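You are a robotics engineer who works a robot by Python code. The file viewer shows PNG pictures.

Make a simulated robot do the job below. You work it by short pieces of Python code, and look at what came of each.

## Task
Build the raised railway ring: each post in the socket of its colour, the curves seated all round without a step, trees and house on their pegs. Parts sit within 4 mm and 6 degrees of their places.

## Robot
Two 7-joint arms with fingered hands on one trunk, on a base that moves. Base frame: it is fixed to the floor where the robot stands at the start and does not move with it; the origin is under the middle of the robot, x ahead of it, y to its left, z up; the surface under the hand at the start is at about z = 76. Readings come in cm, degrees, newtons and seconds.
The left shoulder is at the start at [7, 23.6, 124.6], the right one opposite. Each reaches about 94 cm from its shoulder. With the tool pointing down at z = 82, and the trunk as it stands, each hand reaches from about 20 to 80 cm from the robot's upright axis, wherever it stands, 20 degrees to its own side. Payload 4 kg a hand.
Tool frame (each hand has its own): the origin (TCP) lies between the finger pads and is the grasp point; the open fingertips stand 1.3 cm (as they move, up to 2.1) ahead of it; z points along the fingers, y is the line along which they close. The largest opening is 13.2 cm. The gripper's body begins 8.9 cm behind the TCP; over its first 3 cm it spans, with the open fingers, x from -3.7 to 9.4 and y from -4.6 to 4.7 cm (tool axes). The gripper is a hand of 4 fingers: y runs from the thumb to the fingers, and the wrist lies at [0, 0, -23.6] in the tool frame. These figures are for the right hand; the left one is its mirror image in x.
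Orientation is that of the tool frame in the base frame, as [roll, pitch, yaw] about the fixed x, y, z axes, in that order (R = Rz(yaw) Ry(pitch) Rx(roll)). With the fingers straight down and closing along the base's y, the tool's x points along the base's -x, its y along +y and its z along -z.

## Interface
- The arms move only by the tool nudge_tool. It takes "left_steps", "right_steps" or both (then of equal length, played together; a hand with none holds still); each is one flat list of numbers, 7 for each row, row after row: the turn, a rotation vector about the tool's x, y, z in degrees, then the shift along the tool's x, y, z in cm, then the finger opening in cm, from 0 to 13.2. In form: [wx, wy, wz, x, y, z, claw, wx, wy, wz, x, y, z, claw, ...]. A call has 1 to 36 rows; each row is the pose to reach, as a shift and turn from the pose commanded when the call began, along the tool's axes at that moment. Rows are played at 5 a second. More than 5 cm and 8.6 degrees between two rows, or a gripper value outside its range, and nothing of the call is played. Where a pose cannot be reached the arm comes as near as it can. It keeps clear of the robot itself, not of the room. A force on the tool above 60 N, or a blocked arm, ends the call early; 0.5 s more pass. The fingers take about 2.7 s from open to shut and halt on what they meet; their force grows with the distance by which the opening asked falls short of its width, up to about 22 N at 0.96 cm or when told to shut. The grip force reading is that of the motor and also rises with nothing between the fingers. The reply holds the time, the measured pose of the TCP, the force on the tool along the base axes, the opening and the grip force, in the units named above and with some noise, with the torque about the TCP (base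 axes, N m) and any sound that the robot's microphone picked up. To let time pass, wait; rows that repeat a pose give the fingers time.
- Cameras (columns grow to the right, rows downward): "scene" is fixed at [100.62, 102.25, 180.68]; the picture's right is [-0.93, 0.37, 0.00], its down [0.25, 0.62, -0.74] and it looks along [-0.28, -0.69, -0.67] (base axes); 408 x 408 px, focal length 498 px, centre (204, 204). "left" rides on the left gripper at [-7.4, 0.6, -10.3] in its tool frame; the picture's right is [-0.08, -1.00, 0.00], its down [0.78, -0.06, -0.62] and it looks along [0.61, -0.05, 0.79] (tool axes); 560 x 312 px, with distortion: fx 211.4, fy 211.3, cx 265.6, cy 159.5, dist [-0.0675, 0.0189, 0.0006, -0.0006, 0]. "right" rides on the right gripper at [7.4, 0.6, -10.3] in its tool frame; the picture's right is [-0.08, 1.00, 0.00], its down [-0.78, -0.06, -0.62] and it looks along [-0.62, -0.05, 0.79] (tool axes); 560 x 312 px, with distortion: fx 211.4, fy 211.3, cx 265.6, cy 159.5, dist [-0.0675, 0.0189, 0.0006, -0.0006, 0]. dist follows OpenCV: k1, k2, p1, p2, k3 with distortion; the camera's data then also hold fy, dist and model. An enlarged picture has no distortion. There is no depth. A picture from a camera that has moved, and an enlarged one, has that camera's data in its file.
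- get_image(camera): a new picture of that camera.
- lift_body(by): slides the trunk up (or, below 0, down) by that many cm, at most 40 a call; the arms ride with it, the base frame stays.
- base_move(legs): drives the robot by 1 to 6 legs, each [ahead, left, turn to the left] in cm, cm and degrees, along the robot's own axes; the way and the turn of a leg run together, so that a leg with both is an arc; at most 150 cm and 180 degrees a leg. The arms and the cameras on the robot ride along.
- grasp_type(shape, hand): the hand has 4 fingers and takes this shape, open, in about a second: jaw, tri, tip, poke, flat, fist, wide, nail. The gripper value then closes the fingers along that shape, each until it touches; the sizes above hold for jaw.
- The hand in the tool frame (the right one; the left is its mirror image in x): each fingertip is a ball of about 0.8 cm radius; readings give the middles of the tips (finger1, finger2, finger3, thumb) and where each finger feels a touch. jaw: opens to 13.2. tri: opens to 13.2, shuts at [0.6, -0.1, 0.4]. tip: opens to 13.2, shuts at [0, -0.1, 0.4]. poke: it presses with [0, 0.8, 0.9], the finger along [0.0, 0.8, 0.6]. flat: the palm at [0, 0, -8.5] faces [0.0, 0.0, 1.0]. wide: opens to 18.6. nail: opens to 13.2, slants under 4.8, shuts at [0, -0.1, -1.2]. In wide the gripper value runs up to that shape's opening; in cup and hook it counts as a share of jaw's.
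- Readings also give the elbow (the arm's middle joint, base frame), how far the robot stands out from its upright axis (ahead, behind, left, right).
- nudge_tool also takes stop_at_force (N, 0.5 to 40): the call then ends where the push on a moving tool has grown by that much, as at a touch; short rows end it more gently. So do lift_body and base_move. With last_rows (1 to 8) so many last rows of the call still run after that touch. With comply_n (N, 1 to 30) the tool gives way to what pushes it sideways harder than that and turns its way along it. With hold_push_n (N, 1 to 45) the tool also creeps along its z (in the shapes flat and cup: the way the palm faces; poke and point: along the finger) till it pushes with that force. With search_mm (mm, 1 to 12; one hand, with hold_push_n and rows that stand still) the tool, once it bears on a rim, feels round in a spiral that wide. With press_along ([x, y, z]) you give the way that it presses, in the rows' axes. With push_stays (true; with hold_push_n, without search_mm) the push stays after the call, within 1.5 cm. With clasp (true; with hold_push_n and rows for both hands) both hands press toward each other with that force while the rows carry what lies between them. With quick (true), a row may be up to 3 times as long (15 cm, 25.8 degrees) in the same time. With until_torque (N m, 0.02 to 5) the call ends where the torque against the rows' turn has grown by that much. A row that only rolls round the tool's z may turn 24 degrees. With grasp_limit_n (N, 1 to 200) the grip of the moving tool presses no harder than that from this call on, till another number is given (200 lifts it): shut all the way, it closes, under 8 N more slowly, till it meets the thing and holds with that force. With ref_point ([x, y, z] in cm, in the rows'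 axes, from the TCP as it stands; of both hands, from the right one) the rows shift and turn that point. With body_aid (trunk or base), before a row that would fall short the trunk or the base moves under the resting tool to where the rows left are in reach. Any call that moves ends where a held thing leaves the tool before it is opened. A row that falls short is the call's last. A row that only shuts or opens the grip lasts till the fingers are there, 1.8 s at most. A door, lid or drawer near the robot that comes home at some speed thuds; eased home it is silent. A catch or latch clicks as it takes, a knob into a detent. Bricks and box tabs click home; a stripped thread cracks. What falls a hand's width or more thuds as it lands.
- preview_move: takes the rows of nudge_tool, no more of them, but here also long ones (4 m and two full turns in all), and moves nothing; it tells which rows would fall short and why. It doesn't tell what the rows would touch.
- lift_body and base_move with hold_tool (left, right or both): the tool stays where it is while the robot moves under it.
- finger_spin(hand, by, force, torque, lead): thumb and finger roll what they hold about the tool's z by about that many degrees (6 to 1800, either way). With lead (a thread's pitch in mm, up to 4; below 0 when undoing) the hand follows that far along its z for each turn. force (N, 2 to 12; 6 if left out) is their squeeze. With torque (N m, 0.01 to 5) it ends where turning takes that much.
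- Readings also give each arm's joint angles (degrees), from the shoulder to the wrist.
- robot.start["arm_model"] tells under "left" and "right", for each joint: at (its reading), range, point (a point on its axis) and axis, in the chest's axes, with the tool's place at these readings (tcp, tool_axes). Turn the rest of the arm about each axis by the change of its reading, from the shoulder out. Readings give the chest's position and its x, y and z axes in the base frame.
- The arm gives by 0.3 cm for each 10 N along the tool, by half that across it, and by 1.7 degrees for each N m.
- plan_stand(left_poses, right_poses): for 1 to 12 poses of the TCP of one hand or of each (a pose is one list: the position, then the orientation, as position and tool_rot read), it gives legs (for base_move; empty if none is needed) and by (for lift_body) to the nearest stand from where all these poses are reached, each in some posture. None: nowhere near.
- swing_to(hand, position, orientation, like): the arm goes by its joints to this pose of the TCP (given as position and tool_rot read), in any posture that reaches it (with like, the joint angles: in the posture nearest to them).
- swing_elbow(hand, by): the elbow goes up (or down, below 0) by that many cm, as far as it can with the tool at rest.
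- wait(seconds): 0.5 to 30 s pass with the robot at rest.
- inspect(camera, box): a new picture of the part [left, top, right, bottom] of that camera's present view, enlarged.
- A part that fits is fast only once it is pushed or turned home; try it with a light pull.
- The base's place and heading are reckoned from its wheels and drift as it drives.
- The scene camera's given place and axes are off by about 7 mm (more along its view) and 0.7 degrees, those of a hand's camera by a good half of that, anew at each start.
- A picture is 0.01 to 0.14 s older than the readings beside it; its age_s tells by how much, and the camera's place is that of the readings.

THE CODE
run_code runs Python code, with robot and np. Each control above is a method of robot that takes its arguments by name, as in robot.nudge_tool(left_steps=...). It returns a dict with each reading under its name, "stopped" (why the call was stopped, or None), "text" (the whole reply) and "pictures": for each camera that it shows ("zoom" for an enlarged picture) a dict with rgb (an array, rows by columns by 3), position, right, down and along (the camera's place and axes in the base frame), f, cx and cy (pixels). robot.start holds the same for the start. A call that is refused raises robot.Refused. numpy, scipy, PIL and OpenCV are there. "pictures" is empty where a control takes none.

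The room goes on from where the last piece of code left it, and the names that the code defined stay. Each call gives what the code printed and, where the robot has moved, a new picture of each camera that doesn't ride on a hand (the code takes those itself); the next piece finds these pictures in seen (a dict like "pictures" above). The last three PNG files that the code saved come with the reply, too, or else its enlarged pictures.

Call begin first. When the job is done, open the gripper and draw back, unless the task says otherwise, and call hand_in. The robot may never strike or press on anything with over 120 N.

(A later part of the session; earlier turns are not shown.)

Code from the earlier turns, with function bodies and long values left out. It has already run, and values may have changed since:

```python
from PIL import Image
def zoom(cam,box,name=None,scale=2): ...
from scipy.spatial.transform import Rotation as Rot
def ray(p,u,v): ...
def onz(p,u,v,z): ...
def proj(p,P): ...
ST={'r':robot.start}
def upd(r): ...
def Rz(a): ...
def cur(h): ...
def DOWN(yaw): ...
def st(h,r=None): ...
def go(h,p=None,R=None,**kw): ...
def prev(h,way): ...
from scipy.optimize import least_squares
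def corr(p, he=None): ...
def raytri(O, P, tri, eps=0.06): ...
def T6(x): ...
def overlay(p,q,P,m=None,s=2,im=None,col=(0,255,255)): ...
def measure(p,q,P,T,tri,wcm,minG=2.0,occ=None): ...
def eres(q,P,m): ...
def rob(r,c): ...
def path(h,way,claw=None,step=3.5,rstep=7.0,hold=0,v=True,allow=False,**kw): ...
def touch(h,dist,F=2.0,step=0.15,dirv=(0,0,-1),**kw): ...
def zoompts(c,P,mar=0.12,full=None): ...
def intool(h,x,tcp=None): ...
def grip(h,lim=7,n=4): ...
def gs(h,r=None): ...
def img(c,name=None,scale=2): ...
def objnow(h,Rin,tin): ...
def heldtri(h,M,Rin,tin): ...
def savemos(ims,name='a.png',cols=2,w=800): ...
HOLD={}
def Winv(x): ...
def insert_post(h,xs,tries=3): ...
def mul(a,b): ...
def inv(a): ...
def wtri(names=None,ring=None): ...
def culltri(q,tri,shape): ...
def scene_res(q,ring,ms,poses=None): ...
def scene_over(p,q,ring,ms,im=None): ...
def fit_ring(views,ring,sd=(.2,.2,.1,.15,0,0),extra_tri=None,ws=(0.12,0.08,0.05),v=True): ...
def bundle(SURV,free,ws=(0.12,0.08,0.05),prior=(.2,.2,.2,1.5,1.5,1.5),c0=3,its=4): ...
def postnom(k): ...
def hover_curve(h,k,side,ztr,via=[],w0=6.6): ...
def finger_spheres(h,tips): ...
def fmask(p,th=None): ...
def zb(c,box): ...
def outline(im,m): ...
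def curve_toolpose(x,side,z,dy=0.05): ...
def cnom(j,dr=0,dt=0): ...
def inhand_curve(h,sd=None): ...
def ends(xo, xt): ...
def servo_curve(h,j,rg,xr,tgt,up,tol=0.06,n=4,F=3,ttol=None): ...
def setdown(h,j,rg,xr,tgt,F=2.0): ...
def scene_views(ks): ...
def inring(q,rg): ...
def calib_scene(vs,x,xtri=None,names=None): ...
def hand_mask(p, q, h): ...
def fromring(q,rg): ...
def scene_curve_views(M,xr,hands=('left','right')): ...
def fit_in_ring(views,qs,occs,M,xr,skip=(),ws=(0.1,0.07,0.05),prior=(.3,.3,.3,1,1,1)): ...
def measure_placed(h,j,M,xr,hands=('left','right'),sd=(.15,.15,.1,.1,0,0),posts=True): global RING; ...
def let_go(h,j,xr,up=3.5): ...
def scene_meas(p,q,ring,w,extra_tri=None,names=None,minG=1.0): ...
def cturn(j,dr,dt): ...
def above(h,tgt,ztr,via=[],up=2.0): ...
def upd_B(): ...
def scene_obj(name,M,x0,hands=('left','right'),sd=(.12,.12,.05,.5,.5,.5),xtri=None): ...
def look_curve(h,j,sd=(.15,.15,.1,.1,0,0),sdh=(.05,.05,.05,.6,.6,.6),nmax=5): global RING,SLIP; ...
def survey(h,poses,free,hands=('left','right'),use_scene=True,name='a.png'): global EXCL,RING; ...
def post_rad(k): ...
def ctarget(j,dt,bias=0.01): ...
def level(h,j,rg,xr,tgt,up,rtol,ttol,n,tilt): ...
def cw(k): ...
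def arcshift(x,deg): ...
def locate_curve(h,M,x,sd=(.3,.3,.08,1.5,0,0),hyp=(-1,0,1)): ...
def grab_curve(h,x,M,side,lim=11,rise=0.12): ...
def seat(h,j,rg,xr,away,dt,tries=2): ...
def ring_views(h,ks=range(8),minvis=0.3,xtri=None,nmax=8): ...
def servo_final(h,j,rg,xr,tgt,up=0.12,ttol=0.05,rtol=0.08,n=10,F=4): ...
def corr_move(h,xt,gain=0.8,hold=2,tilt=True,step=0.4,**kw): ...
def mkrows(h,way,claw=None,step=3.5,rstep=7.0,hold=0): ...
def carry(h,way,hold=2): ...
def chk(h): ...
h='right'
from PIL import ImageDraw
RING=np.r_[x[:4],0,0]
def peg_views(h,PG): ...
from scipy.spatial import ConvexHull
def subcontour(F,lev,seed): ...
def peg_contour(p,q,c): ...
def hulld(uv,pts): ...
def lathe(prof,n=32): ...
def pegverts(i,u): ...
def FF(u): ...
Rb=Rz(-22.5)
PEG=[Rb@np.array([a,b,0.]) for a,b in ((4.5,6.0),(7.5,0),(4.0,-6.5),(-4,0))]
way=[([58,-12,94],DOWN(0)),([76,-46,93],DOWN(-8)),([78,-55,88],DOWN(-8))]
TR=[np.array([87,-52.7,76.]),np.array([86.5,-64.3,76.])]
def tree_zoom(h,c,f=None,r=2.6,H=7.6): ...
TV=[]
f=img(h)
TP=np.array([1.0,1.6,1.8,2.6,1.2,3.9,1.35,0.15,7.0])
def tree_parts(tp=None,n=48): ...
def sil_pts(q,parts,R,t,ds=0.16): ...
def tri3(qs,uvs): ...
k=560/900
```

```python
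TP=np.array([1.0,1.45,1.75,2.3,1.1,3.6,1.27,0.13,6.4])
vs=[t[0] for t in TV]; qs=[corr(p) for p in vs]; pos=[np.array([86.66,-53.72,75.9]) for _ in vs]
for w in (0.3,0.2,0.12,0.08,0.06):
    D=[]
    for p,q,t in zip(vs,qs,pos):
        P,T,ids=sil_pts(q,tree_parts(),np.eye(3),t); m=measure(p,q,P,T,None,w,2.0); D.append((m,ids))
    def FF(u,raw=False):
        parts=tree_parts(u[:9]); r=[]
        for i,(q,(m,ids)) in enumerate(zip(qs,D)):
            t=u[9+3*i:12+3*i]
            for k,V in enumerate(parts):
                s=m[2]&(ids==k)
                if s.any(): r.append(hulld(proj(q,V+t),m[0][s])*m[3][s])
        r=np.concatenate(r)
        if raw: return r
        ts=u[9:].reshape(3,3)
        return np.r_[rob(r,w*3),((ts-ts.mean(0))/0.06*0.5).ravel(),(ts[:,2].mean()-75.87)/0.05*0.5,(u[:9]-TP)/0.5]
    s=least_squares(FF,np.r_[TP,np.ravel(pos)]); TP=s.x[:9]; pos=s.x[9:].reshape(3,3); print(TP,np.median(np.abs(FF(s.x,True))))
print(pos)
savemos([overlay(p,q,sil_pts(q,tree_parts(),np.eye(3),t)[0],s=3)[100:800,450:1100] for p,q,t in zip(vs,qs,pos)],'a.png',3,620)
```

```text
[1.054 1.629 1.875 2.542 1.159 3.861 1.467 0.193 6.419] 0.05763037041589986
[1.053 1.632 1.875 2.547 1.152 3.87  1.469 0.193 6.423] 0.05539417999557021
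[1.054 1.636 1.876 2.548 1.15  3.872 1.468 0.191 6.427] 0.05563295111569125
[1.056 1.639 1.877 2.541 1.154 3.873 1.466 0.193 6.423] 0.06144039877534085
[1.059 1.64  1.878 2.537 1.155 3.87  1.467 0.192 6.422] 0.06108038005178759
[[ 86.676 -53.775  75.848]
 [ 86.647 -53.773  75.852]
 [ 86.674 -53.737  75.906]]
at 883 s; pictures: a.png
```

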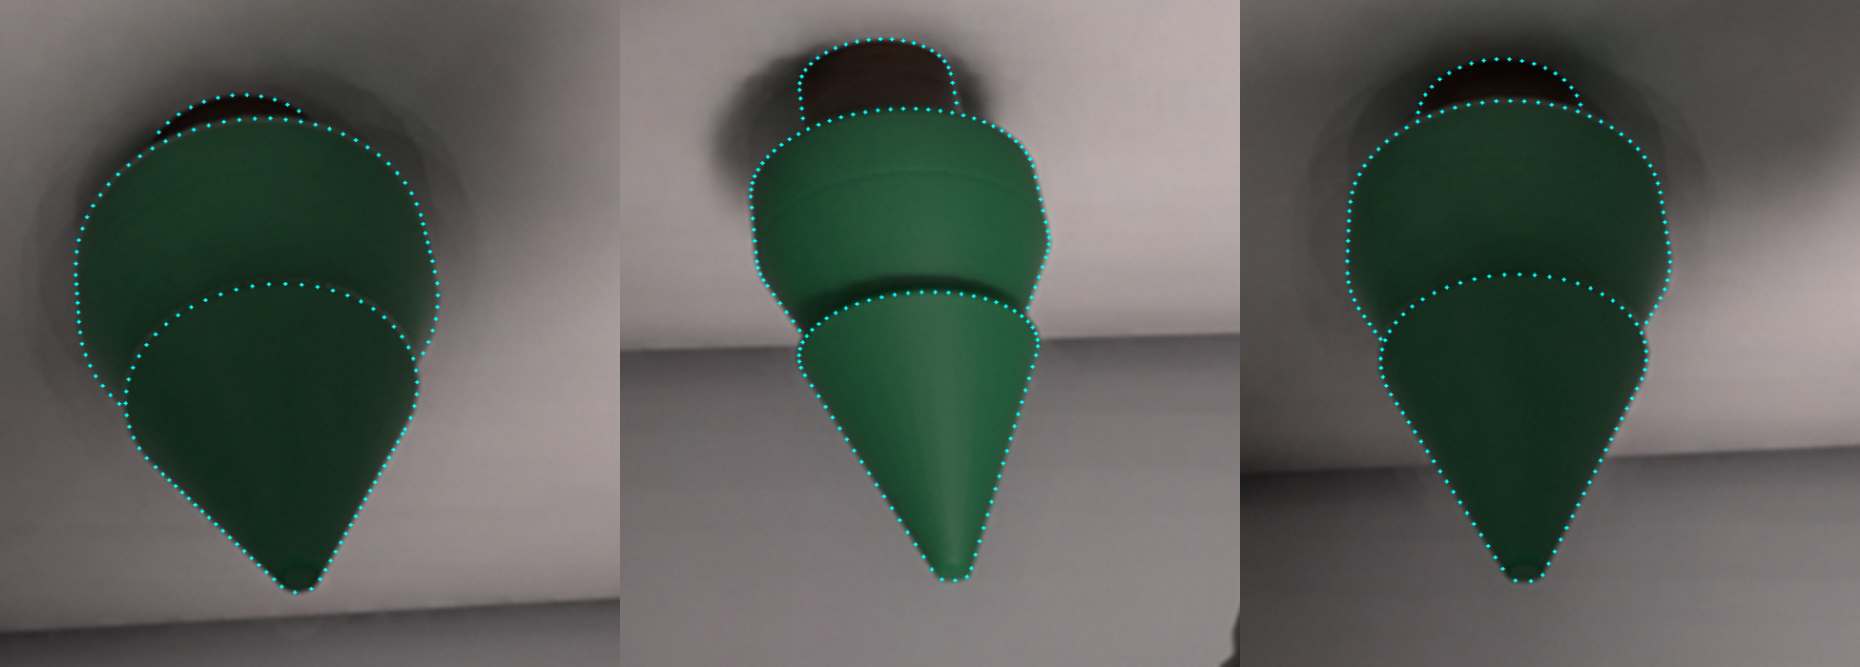

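```python
TPARTS=tree_parts()
def tree_fit(views,x,free=(0,1,2),ws=(0.25,0.15,0.08,0.06),prior=None,qs=None,occs=None,minG=1.5,tri=None):
    x=np.array(x,float); x00=x.copy(); qs=qs or [corr(p) for p in views]; free=list(free)
    occs=occs or [fmask(p) if p['cam']!='scene' else None for p in views]
    for w in ws:
        R,t=T6(x); D=[]
        for p,q,oc in zip(views,qs,occs):
            P,T,ids=sil_pts(q,TPARTS,R,t); D.append((q,(P-t)@R,measure(p,q,P,T,tri,w,minG,oc)))
        def F(u,raw=False):
            xx=x.copy(); xx[free]=u; R,t=T6(xx); r=np.concatenate([eres(q,P0@R.T+t,m) for q,P0,m in D])
            if raw: return r
            r=rob(r,w*3); return r if prior is None else np.r_[r,((xx-x00)/np.array(prior))[free]*0.5]
        s=least_squares(F,x[free],max_nfev=12,x_scale='jac'); x[free]=s.x
    r=F(s.x,True); sg=np.sqrt(np.diag(np.linalg.pinv(s.jac.T@s.jac)))*0.3; R,t=T6(x)
    ims=[overlay(p,q,P0@R.T+t,m) for p,(q,P0,m) in zip(views,D)]
    return x,dict(med=round(float(np.median(np.abs(r))),3),n=len(r),inl=round(float((np.abs(r)<.35).mean()),2),sig=sg,ims=ims)
def loc_tree(h,x,free=(0,1,2),name='a.png',**kw):
    R,t=T6(x); p=zoompts(h,lathe([(2.3,-0.2),(2.3,3),(0.5,6.8)],12)@R.T+t,mar=0.05)
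    x,inf=tree_fit([p],x,free,**kw); print('tree',x,inf['med'],inf['n'],inf['inl'],'sig',inf['sig'])
    if name: Image.fromarray(inf['ims'][0]).save(name)
    return x,inf
xt=np.r_[pos.mean(0),-8,0,0]
x2,inf=tree_fit([TV[0][1],TV[1][1]],np.array([86.1,-65.3,75.87,-8,0,0]),ws=(0.5,0.3,0.15,0.08)); print(x2,inf['med'],inf['inl']); XT2=x2
for uv in [(0,420),(880,373)]: print('wall',onz(corr(TV[0][0]),uv[0]*560/900,uv[1]*560/900,75.87))
for uv in [(1115-900,358),(1799-900,322)]: print('wall',onz(corr(TV[0][1]),uv[0]*560/900,uv[1]*560/900,75.87))
path(h,[([80,-53,86],DOWN(-8)),([xt[0],xt[1],85],DOWN(-8))],claw=6,hold=2,step=2,stop_at_force=4)
xt,inf=loc_tree(h,xt); print(intool(h,xt)[1]); zoom('scene',[55,80,135,160],'s.png',2)
```

```text
[ 86.132 -65.481  75.826  -8.      0.      0.   ] 0.151 0.85
wall [ 92.538 -63.513  75.87 ]
wall [ 95.444 -43.356  75.87 ]
wall [ 91.329 -72.605  75.87 ]
wall [ 93.633 -56.735  75.87 ]
right pos [86.67, -53.88, 84.78] rot [179.9, -0.1, 172.0] F [-0.1, 0.7, -0.3] w 6.06 g 0.1 q [92.1, 45.2, -121.7, 57.0, -64.6, 17.3, 22.5]
tree [ 86.547 -53.649  75.836  -8.      0.      0.   ] 0.037 143 0.99 sig [0.013 0.004 0.025]
[0.054 0.119 8.945]
at 888 s; pictures: scene, a.png, s.png
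```

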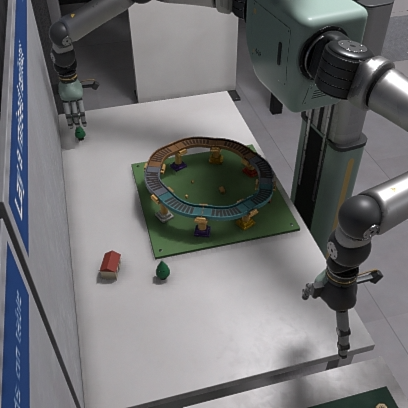

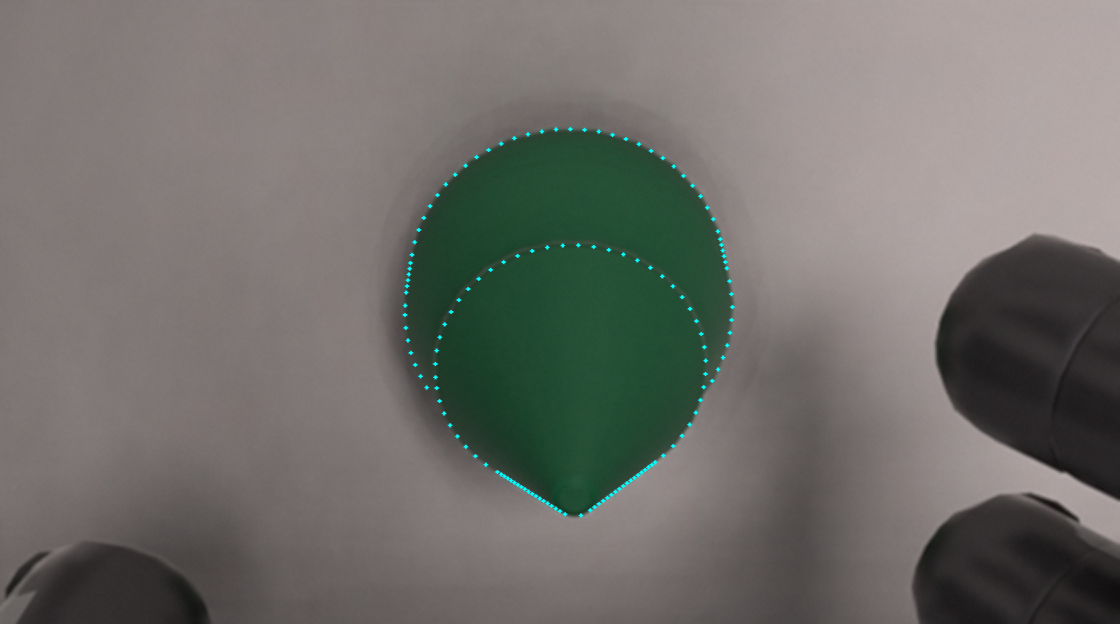

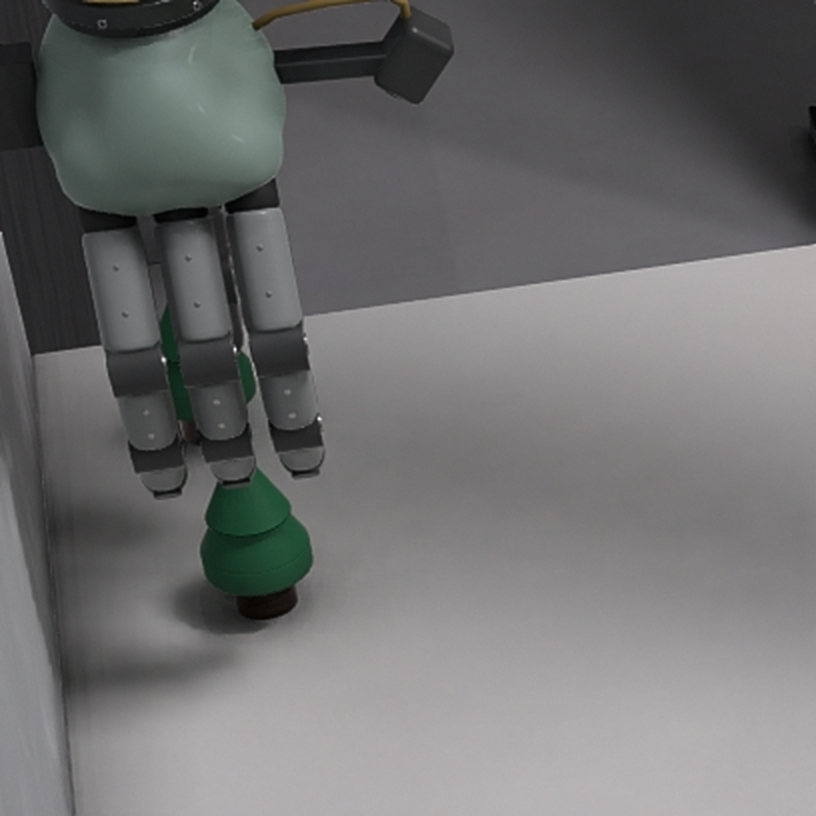

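```python
def align_tree(h,x,R,tz,tol=0.07,n=4,ty=-0.1):
    for i in range(n):
        P=np.array(x[:3])-R@np.array([0,ty,tz]); p=cur(h)[0]; d=P-p
        if i: P=p+d*0.7
        go(h,P,R,step=1.0,hold=2,v=False,stop_at_force=3)
        x,inf=loc_tree(h,x); t=intool(h,x)[1]; print('  tin',t)
        if np.abs(t-[0,ty,tz])[:2].max()<tol and abs(t[2]-tz)<0.12: break
    return x
Rg=DOWN(-8)
xt=align_tree(h,xt,Rg,4.5,0.2,1); xt=align_tree(h,xt,Rg,2.55,0.15,2)
go(h,claw=4.7,hold=2); xt,inf=loc_tree(h,xt); print(intool(h,xt)[1]); gs(h)
```

```text
tree [ 86.553 -53.701  75.789  -8.      0.      0.   ] 0.046 136 0.99 sig [0.013 0.004 0.019]
  tin [ 0.015 -0.146  4.483]
tree [ 86.7   -53.655  75.786  -8.      0.      0.   ] 0.09 134 0.98 sig [0.015 0.005 0.019]
  tin [ 0.014 -0.048  2.532]
right pos [86.74, -53.68, 78.31] rot [179.9, -0.1, 172.0] F [0.7, 0.4, 0.0] w 4.75 g 0.1 q [83.5, 41.3, -121.2, 49.5, -58.5, 18.2, 21.9]
tree [ 86.704 -53.66   75.79   -8.      0.      0.   ] 0.093 135 0.96 sig [0.015 0.005 0.019]
[-0.005 -0.025  2.56 ]
w 4.75 g 0.1 F [0.7, 0.4, 0.0] tips [[2.34, 3.09, 0.53], [0.0, 3.06, 0.51], [-2.29, 3.18, 0.46], [0.01, -3.34, 0.32]] touch []
at 893 s; pictures: scene, a.png
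```

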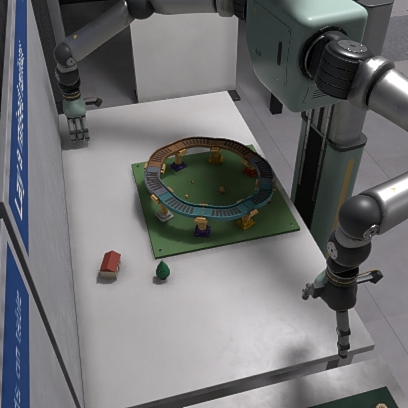

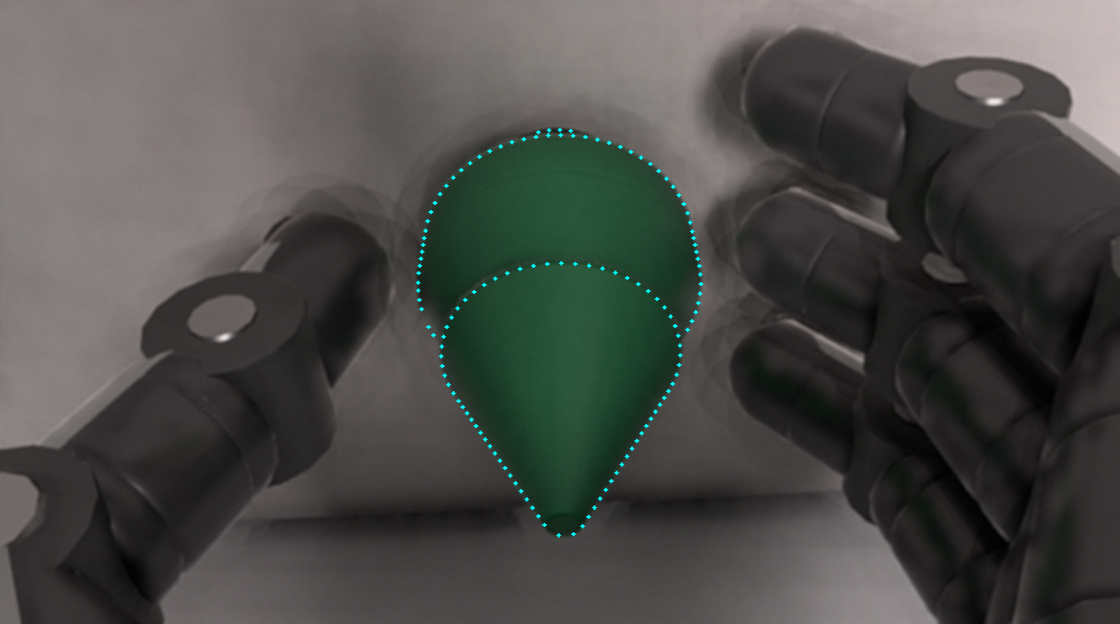

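```python
r=grip(h,7); r=upd(robot.wait(seconds=0.6)); gs(h,r)
x5,inf=loc_tree(h,xt,free=(0,1,2,4,5),prior=(1,1,.3,1,5,5)); print(intool(h,x5)[1])
zoom('scene',[55,95,115,155],'s.png',2)
```

```text
w 2.81 g 0.0 F [-0.2, -0.6, 0.1] tips [[2.29, 1.23, 0.5], [0.02, 2.73, 0.42], [-2.25, 1.33, 0.44], [-0.01, -2.79, 0.44]] touch ['right_touch: [-, -, [-1.72, 0.89, 0.52], [0.01, -1.84, 0.42]]']
w 2.64 g 6.4 F [0.4, -0.5, 0.3] tips [[2.34, 0.9, 0.6], [0.02, 2.73, 0.42], [-2.25, 1.33, 0.44], [-0.01, -2.79, 0.44]] touch ['right_touch: [[1.62, 0.62, 0.6], -, [-1.63, 0.9, 0.4], [-0.07, -1.93, 0.35]]']
tree [ 86.794 -53.703  75.764  -8.     -0.254  -0.168] 0.078 88 0.97 sig [0.023 0.018 0.029 0.315 0.222]
[-0.102 -0.056  2.595]
at 896 s; pictures: scene, a.png, s.png
```

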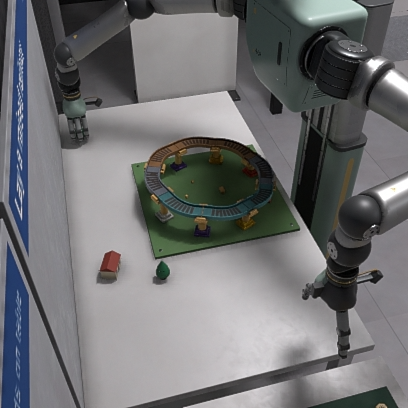

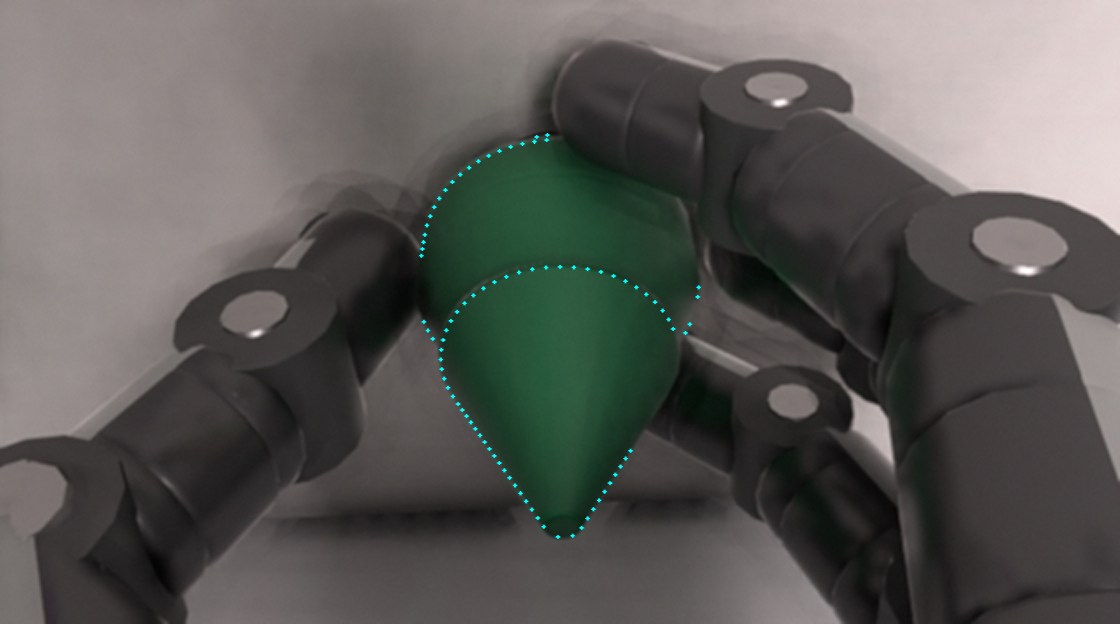

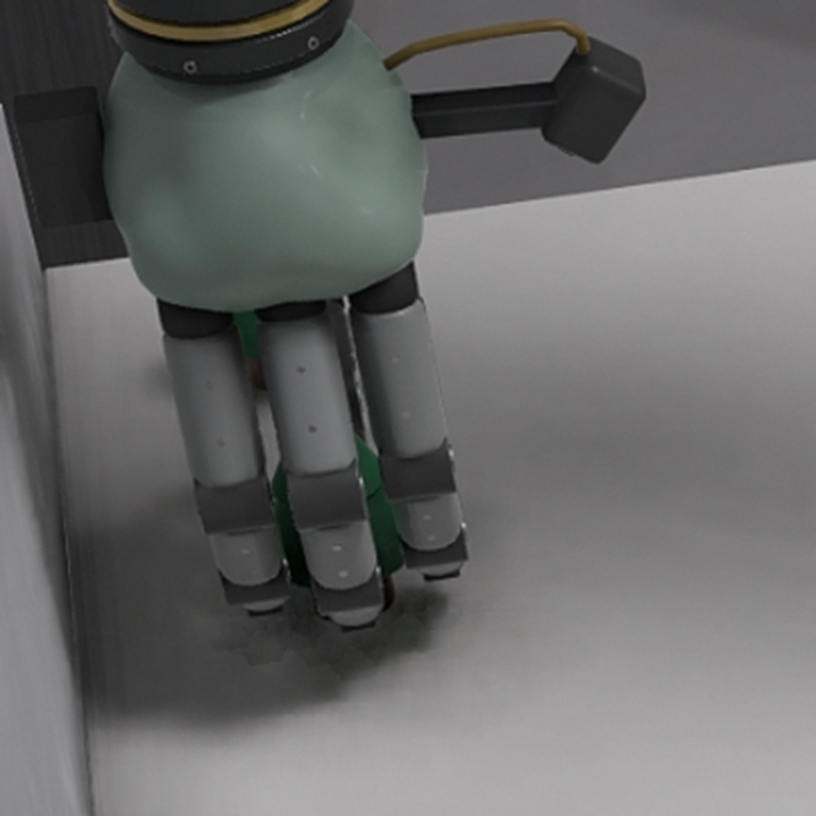

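```python
Rin,tin=intool(h,x5); p,R=cur(h)
go(h,p+[0,0,2],R,step=0.6,hold=1,v=False); gs(h); go(h,p+[-4,1,6],R,step=1.2,hold=2); img(h)
x5,inf=loc_tree(h,objnow(h,Rin,tin),free=(0,1,2,4,5),prior=(1,1,.3,1,5,5)); Rin,tin=intool(h,x5); print(tin); gs(h)
# measure the block on the back of the hand
P,R=cur(h); s=img('scene'); c=proj(corr(s),np.array([P+[0,0,6]]))[0]
z=zb('scene',[int(c[0]-36),int(c[1]-40),int(c[0]+36),int(c[1]+32)]); q=corr(z)
im=Image.fromarray(z['rgb']).resize((1020,1020),Image.LANCZOS); d=ImageDraw.Draw(im); sc=1020/z['rgb'].shape[1]
for xx in (-8,-7,-6,-5,-4,0,4):
    pts=np.array([P+R@np.array([xx,0,zz]) for zz in (1.3,-18)]); uv=(proj(q,pts)+0.5)*sc; d.line([tuple(uv[0]),tuple(uv[1])],fill=(255,255,0) if xx%2 else (0,255,255)); d.text(tuple(uv[0]),str(xx),fill=(255,0,0))
for zz in (-8,-10,-12,-14,-16):
    pts=np.array([P+R@np.array([xx,0,zz]) for xx in (-8,-4)]); uv=(proj(q,pts)+0.5)*sc; d.line([tuple(uv[0]),tuple(uv[1])],fill=(255,0,255)); d.text(tuple(uv[0]),str(zz),fill=(255,0,0))
im.save('s.png')
```

```text
w 2.55 g 4.4 F [0.7, -0.3, -0.2] tips [[2.31, 0.8, 0.47], [0.01, 2.65, 0.47], [-2.25, 1.33, 0.44], [0.07, -2.56, 0.33]] touch ['right_touch: [[1.68, 0.58, 0.51], [-0.01, 1.85, 0.43], [-1.81, 0.91, 0.53], [0.03, -1.88, 0.32]]']
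right pos [82.92, -52.73, 84.45] rot [-180.0, 0.0, 172.0] F [0.3, -0.2, -0.8] w 2.59 g 5.2 q [93.8, 52.6, -120.9, 71.4, -63.8, 10.7, 27.9]
tree [ 82.935 -52.575  81.954  -7.967   0.82   -1.18 ] 0.048 79 0.94 sig [0.025 0.019 0.029 0.354 0.211]
[-0.033  0.019  2.53 ]
w 2.59 g 5.2 F [0.3, -0.2, -0.8] tips [[2.31, 0.8, 0.47], [0.01, 2.65, 0.47], [-2.21, 1.22, 0.51], [0.07, -2.56, 0.33]] touch ['right_touch: [[1.61, 0.53, 0.52], [0.0, 1.9, 0.44], [-1.82, 0.89, 0.58], [0.01, -1.92, 0.33]]']
at 900 s; pictures: scene, a.png, s.png
```

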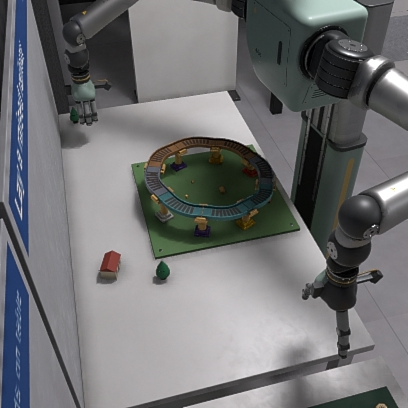

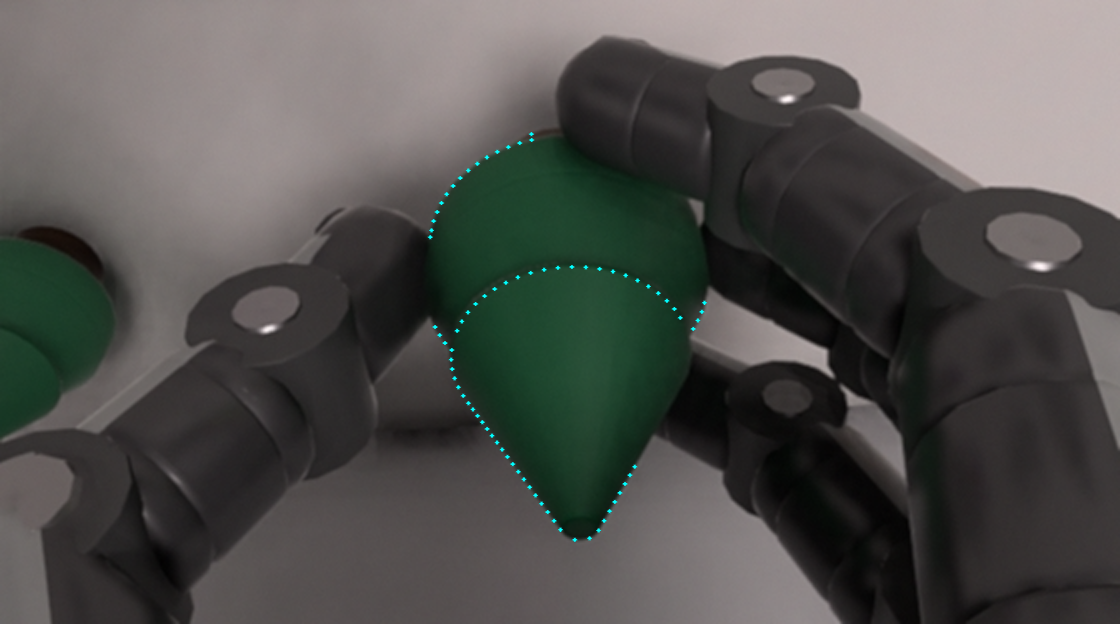

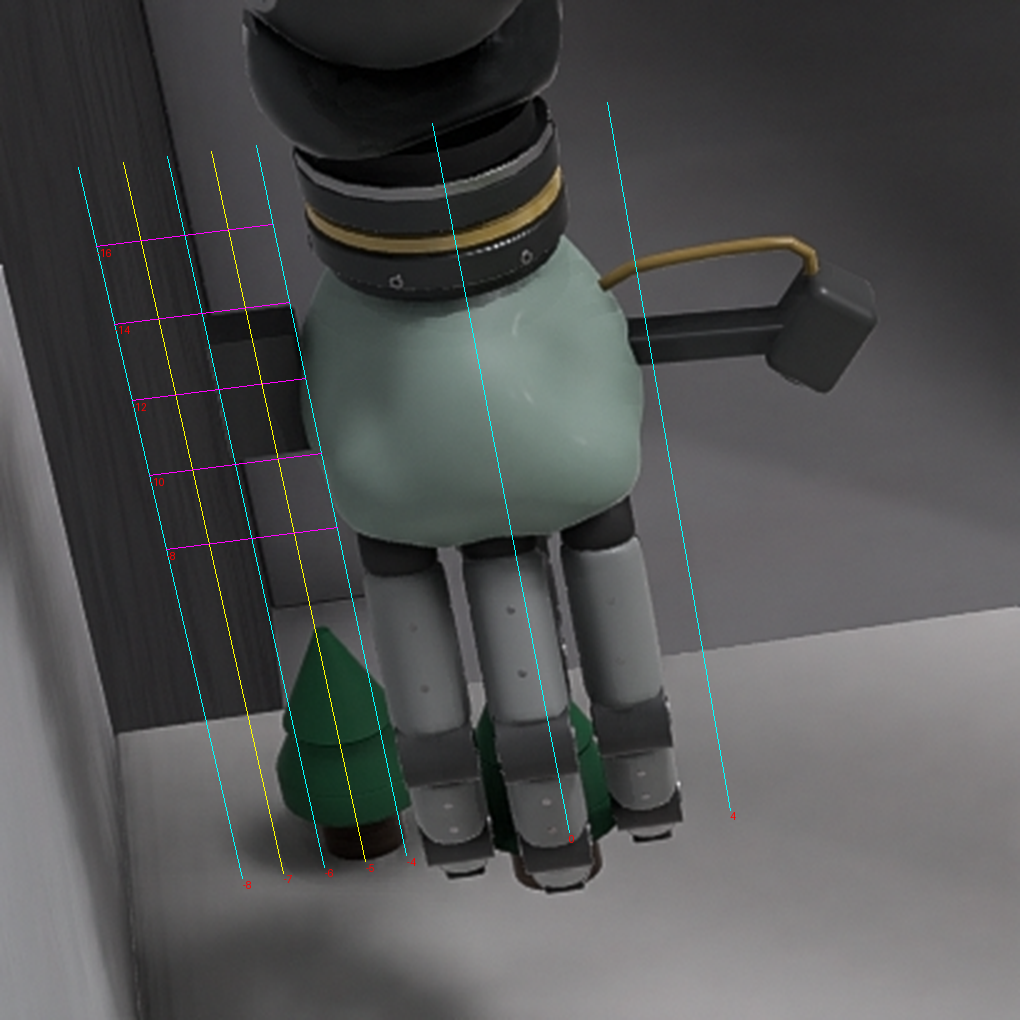

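```python
TTRI=np.concatenate([V[ConvexHull(V).simplices] for V in tree_parts(n=12)])
TM=(np.concatenate(tree_parts(n=12)),None,TTRI)
HOLD[h]=[TM,Rin,tin]
PEGV=[lathe([(0.39,0),(0.39,0.828),(0.312,0.963)],32)+c for c in PEG[:3]]
PEGV.append(np.array([[sx*1.2,sy*0.6,z] for sx in(-1,1) for sy in(-1,1) for z in (0,0.9)])@Rz(67.5).T+PEG[3])
def tree_tool(h,tgt,yaw):
    # tool pose that stands the held tree upright at tgt (world), tool yaw about as given
    M,Rin,tin=HOLD[h]; R=DOWN(yaw); a=R@Rin[:,2]; rv=np.cross(a,[0,0,1.]); R=Rot.from_rotvec(rv).as_matrix()@R
    return np.array(tgt)-R@tin,R
def pegw(i,up=0,rg=None): return mul(RING if rg is None else rg,np.r_[PEG[i]+[0,0,up],0,0,0])[:3]
P,R=tree_tool(h,pegw(1,5),-8); print(P)
p,R0=cur(h); carry(h,[([80,-50,93],R0),([P[0],P[1],93],R)]); go(h,P,R,hold=2); f=img(h,'h.png'); gs(h)
```

```text
[63.346 -8.058 84.6  ]
right pos [63.34, -8.26, 84.74] rot [179.0, 0.9, 171.8] F [0.4, -1.3, -0.1] w 2.59 g 5.3 q [92.2, 13.1, -115.4, 118.2, -65.9, -11.0, 109.8]
w 2.59 g 5.3 F [0.4, -1.3, -0.1] tips [[2.31, 0.8, 0.47], [0.01, 2.65, 0.47], [-2.21, 1.22, 0.51], [0.07, -2.56, 0.33]] touch ['right_touch: [[1.69, 0.6, 0.58], [-0.03, 1.85, 0.47], [-1.78, 0.92, 0.53], [-0.02, -1.85, 0.33]]']
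at 910 s; pictures: scene, h.png
```

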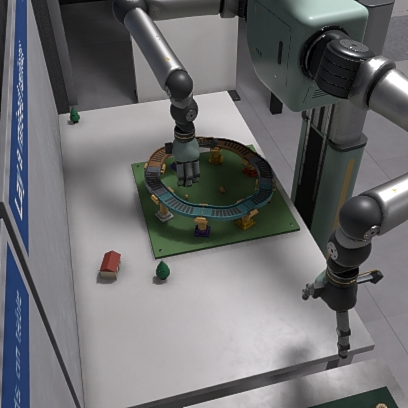

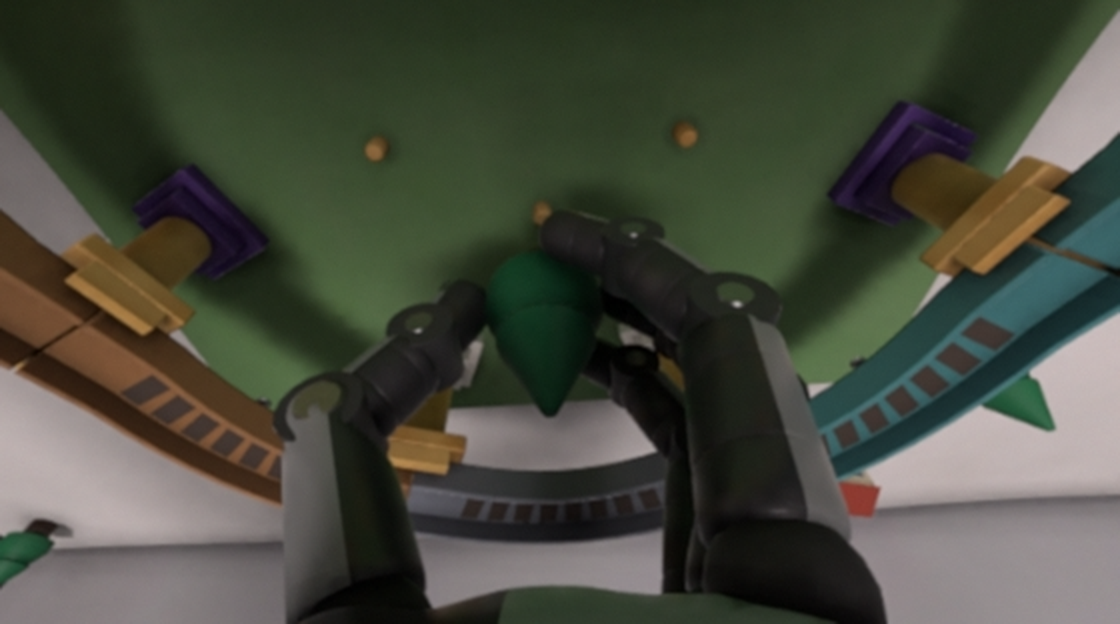

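```python
PLACED={}   # peg index -> (parts list, pose in ring frame, tris)
def extra_tris(rg):
    out=[np.zeros((0,3,3))]
    for i,(tri,xr) in PLACED.items(): R,t=T6(mul(rg,xr)); out.append(tri@R.T+t)
    return np.concatenate(out)
def ring_fit_pegs(h,xtri,sd=(.15,.15,.1,.1,0,0),nmax=6):
    global RING
    xtri=np.r_[xtri,extra_tris(RING)]
    vs=ring_views(h,xtri=xtri,nmax=nmax); rg,mss=fit_ring(vs,RING,sd,xtri,v=False); qs=[corr(p) for p in vs]; rgA=rg.copy()
    f=img(h); f['tips']=ST['r'][h+'_fingertips']; q=corr(f); R,t=T6(rg); pv=[]; fm=fmask(f); alltri=np.r_[xtri,wtri()]
    for i,V in enumerate(PEGV):
        if i in PLACED: continue
        Vw=V@R.T+t; uv=proj(q,Vw); ok=(uv[:,0]>5)&(uv[:,0]<554)&(uv[:,1]>5)&(uv[:,1]<306)
        if ok.mean()<0.6: continue
        ok[ok]=~fm[uv[ok,1].astype(int),uv[ok,0].astype(int)]; ok[ok]=~raytri(q['position'],Vw[ok],alltri)
        if ok.mean()<0.3: continue
        c=uv.mean(0); u0=int(np.clip(c[0]-46,0,466)); v0=int(np.clip(c[1]-26,0,259)); p=zb(h,[u0,v0,u0+93,v0+52]); pv.append((i,p,corr(p),fmask(p)))
    rg0=rg.copy(); rg0[4:]=0
    for w in (0.14,0.08,0.06):
        R,t=T6(rg); D=[]
        for i,p,q,oc in pv:
            P,T,_=sil_pts(q,[PEGV[i]],R,t,ds=0.09); D.append((q,(P-t)@R,measure(p,q,P,T,alltri,w,1.5,oc)))
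        def Fp(u):
            R,t=T6(u); return np.concatenate([np.zeros(0)]+[eres(q,P0@R.T+t,m) for q,P0,m in D])
        F=lambda u:np.r_[rob(np.concatenate([scene_res(qq,u,ms) for qq,ms in zip(qs,mss)]),0.3),2.0*rob(Fp(u),0.3)]
        rg=least_squares(lambda u:np.r_[F(u),(u-rg0)/np.array([2,2,.3,2,.15,.15])*0.5],rg,max_nfev=10,x_scale='jac').x
    RING=np.r_[rg[:4],0,0]; R,t=T6(rg); rp=Fp(rg)
    ims=[overlay(p,q,P0@R.T+t,m) for (i,p,_,_),(q,P0,m) in zip(pv,D)]+[scene_over(v,qq,rg,ms) for v,qq,ms in list(zip(vs,qs,mss))[:2]]
    return rg,ims,'pegs %s med %.2f d %s'%([a[0] for a in pv],np.median(np.abs(rp)) if len(rp) else -1,(rg-rgA)[:3].round(2))
def scene_tree(xr,hands=('left','right'),free=(0,1,2),prior=(.3,.3,.05,1,1,1)):
    p,q,occ=scene_curve_views(TM,xr,hands); other=np.concatenate([wtri(None,np.zeros(6)),extra_tris(np.zeros(6))])
    x,inf=tree_fit([p],xr,free,ws=(0.2,0.12,0.09),prior=prior,qs=[q],occs=[occ],tri=culltri(q,other,p['rgb'].shape)); return x,inf
def look_tree(h,i,sd=(.15,.15,.1,.1,0,0)):
    global SLIP
    M,Rin,tin=HOLD[h]; img(h); x0=objnow(h,Rin,tin)
    R,t=T6(x0); p=zoompts(h,lathe([(2.3,-0.2),(2.3,3),(0.5,6.8)],12)@R.T+t,mar=0.05); x0=objnow(h,Rin,tin)
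    x,inf=tree_fit([p],x0,(0,1,2,4,5),ws=(0.16,0.09,0.06),prior=(.2,.2,.06,1,1.5,1.5),minG=1.0); R2,t2=intool(h,x); SLIP=np.degrees(Rot.from_matrix(R2@Rin.T).as_rotvec()); HOLD[h]=[M,R2,t2]
    rg,ims,txt=ring_fit_pegs(h,heldtri(h,*HOLD[h]),sd); xr=mul(inv(rg),x); e=xr[:3]-PEG[i]; ax=np.degrees(T6(xr)[0][:2,2])
    try: xs,i2=scene_tree(xr); s='scene d %s n %d'%((xs-xr)[:3].round(2),i2['n']); sim=[i2['ims'][0][180:636]]
    except Exception as ex: s='scene -'; sim=[]
    print('ERR',e.round(2),'lean',ax.round(1),'| tin',t2.round(2),'slip',SLIP[:2].round(1),inf['med'],inf['n'],'|',txt,'|',s)
    savemos(inf['ims']+sim+ims[:4],'a.png',3,620); return rg,xr
rg,xr=look_tree(h,1,sd=(.3,.3,.1,.2,0,0)); rg,xr=look_tree(h,1)
```

```text
ERR [-0.02 -0.19  5.02] lean [0.1 0.2] | tin [-0.    0.02  2.54] slip [0.1 0.3] 0.09 79 | pegs [0, 1, 2] med 0.08 d [ 0.02  0.   -0.01] | scene d [ 0.05 -0.09  0.  ] n 11
ERR [-0.02 -0.2   5.  ] lean [0.2 0.3] | tin [-0.01  0.    2.56] slip [0.2 0.1] 0.105 82 | pegs [0, 1, 2] med 0.09 d [ 0.03  0.01 -0.01] | scene d [ 0.03 -0.09  0.  ] n 10
at 910 s; pictures: a.png
```

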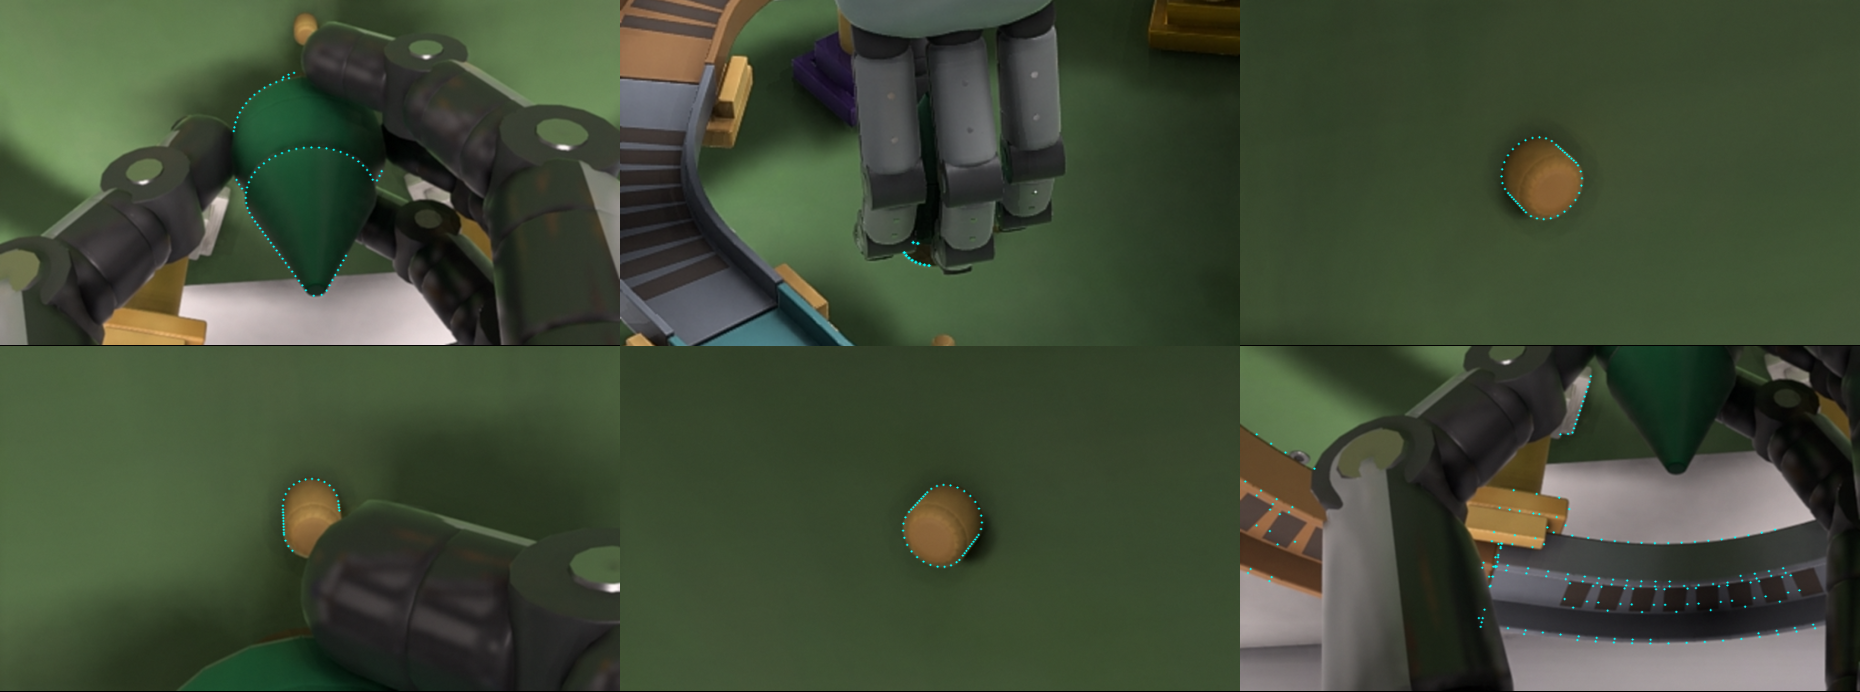

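```python
def tree_servo(h,i,rg,xr,up,tol=0.04,n=6,tilt=True,off=(0,0)):
    for k in range(n):
        tgt=np.r_[PEG[i]+[off[0],off[1],up],xr[3],0,0]
        r=corr_move(h,mul(rg,tgt),gain=0.7,tilt=tilt,stop_at_force=2.5,allow=True)
        rg,xr=look_tree(h,i); e=xr[:3]-tgt[:3]
        if r['stopped']: return rg,xr,False
        if np.hypot(*e[:2])<tol and abs(e[2])<0.15: return rg,xr,True
    return rg,xr,np.hypot(*e[:2])<tol*2
rg,xr,ok=tree_servo(h,1,rg,xr,2.2,0.15,2); rg,xr,ok=tree_servo(h,1,rg,xr,1.25); print(ok); st(h)
```

```text
ERR [-0.    0.01  2.14] lean [ 0.6 -0.4] | tin [0.02 0.04 2.56] slip [-0.4  0.4] 0.056 80 | pegs [0, 2] med 0.10 d [ 0.03 -0.04 -0.02] | scene d [ 0.05 -0.16  0.  ] n 10
ERR [-0.04  0.07  1.24] lean [ 0.1 -0.8] | tin [0.03 0.07 2.57] slip [-0.3  0.3] 0.072 82 | pegs [0, 2] med 0.11 d [ 0.04 -0.03 -0.01] | scene d [-0.02 -0.12  0.  ] n 10
ERR [0.01 0.03 1.17] lean [ 0.5 -0.4] | tin [0.03 0.08 2.58] slip [-0.1  0. ] 0.075 80 | pegs [0, 2] med 0.11 d [ 0.05 -0.03 -0.01] | scene d [-0.04 -0.16  0.  ] n 9
True
right pos [63.427, -8.058, 80.802] rot [179.177, 1.303, 171.934] F [0.1, -0.6, 0.6] w 2.59 g 5.3 q [88.5, 11.2, -118.8, 114.1, -63.1, -14.5, 107.4]
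at 916 s; pictures: scene, a.png
```

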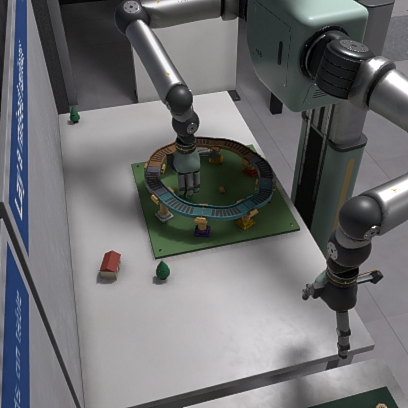

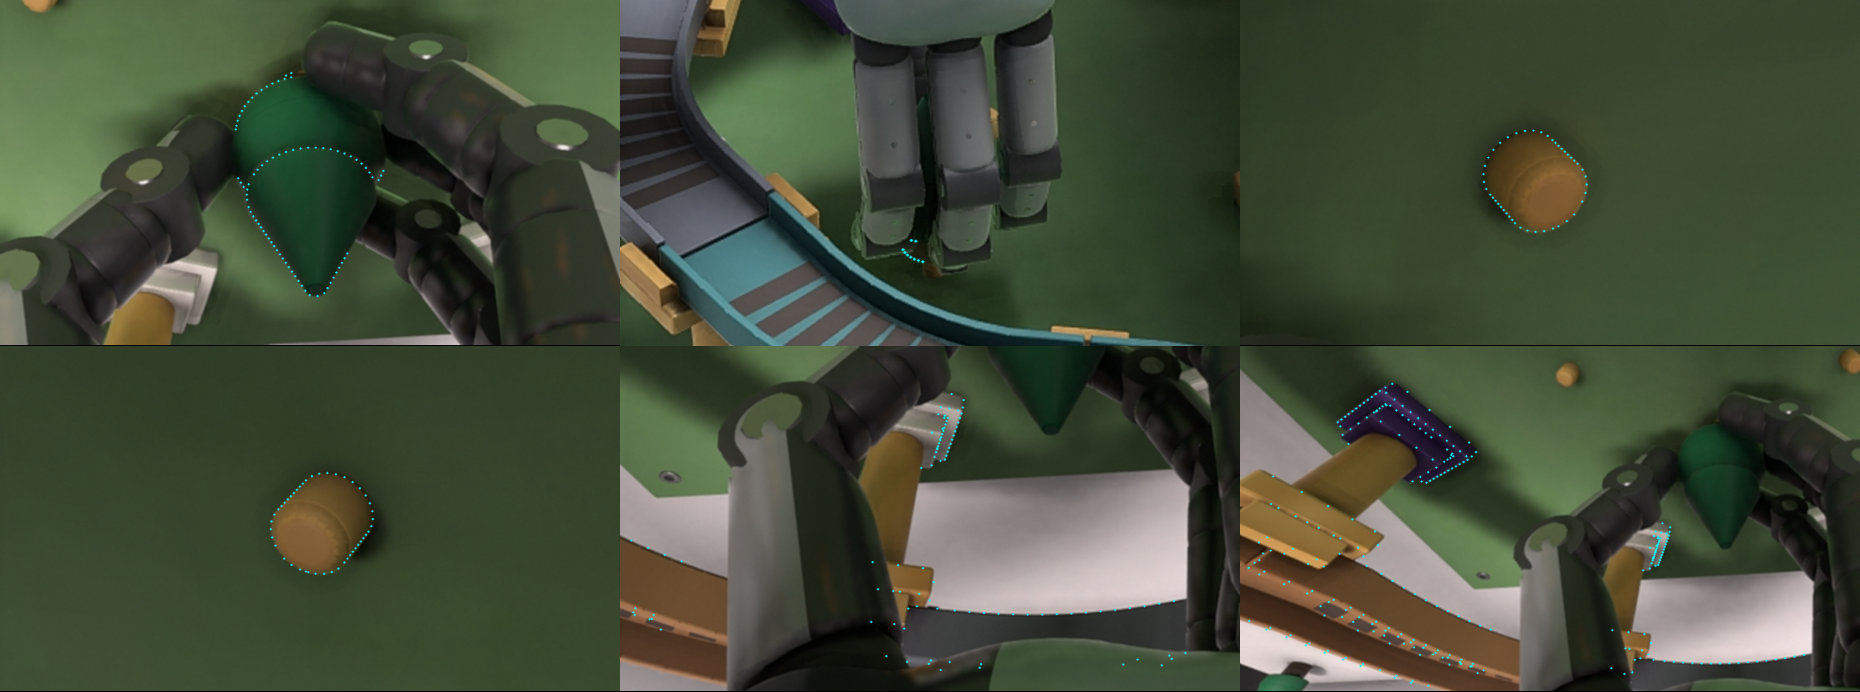

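```python
r=touch(h,0.7,2.0,0.07); rg,xr=look_tree(h,1); gs(h)
```

```text
>> stopped in row 10 (right hand): the force on the tool changed by as much as was asked; the commanded pose now lies on the row's line, as far along as the tool got
touch: stopped in row 10 (right hand): the force on the tool changed by as much as was asked; the commanded pose now lies on the row's line, as far along as the tool got [63.45, -8.16, 80.32] [-0.3, 1.0, 0.7] [0.0, 0.04, 0.04]
ERR [ 0.09 -0.05  0.74] lean [ 1.4 -2.1] | tin [0.04 0.1  2.55] slip [-1.2  1.4] 0.08 81 | pegs [0, 2] med 0.10 d [ 0.05 -0.03 -0.01] | scene d [-0.05 -0.05  0.  ] n 7
w 2.59 g 5.2 F [-0.3, 1.0, 0.7] tips [[2.31, 0.8, 0.47], [-0.02, 2.59, 0.37], [-2.21, 1.22, 0.51], [0.07, -2.56, 0.33]] touch ['right_touch: [[1.69, 0.6, 0.54], [0.03, 1.97, 0.41], [-1.8, 0.92, 0.37], [-0.04, -1.89, 0.3]]']
at 919 s; pictures: scene, a.png
```

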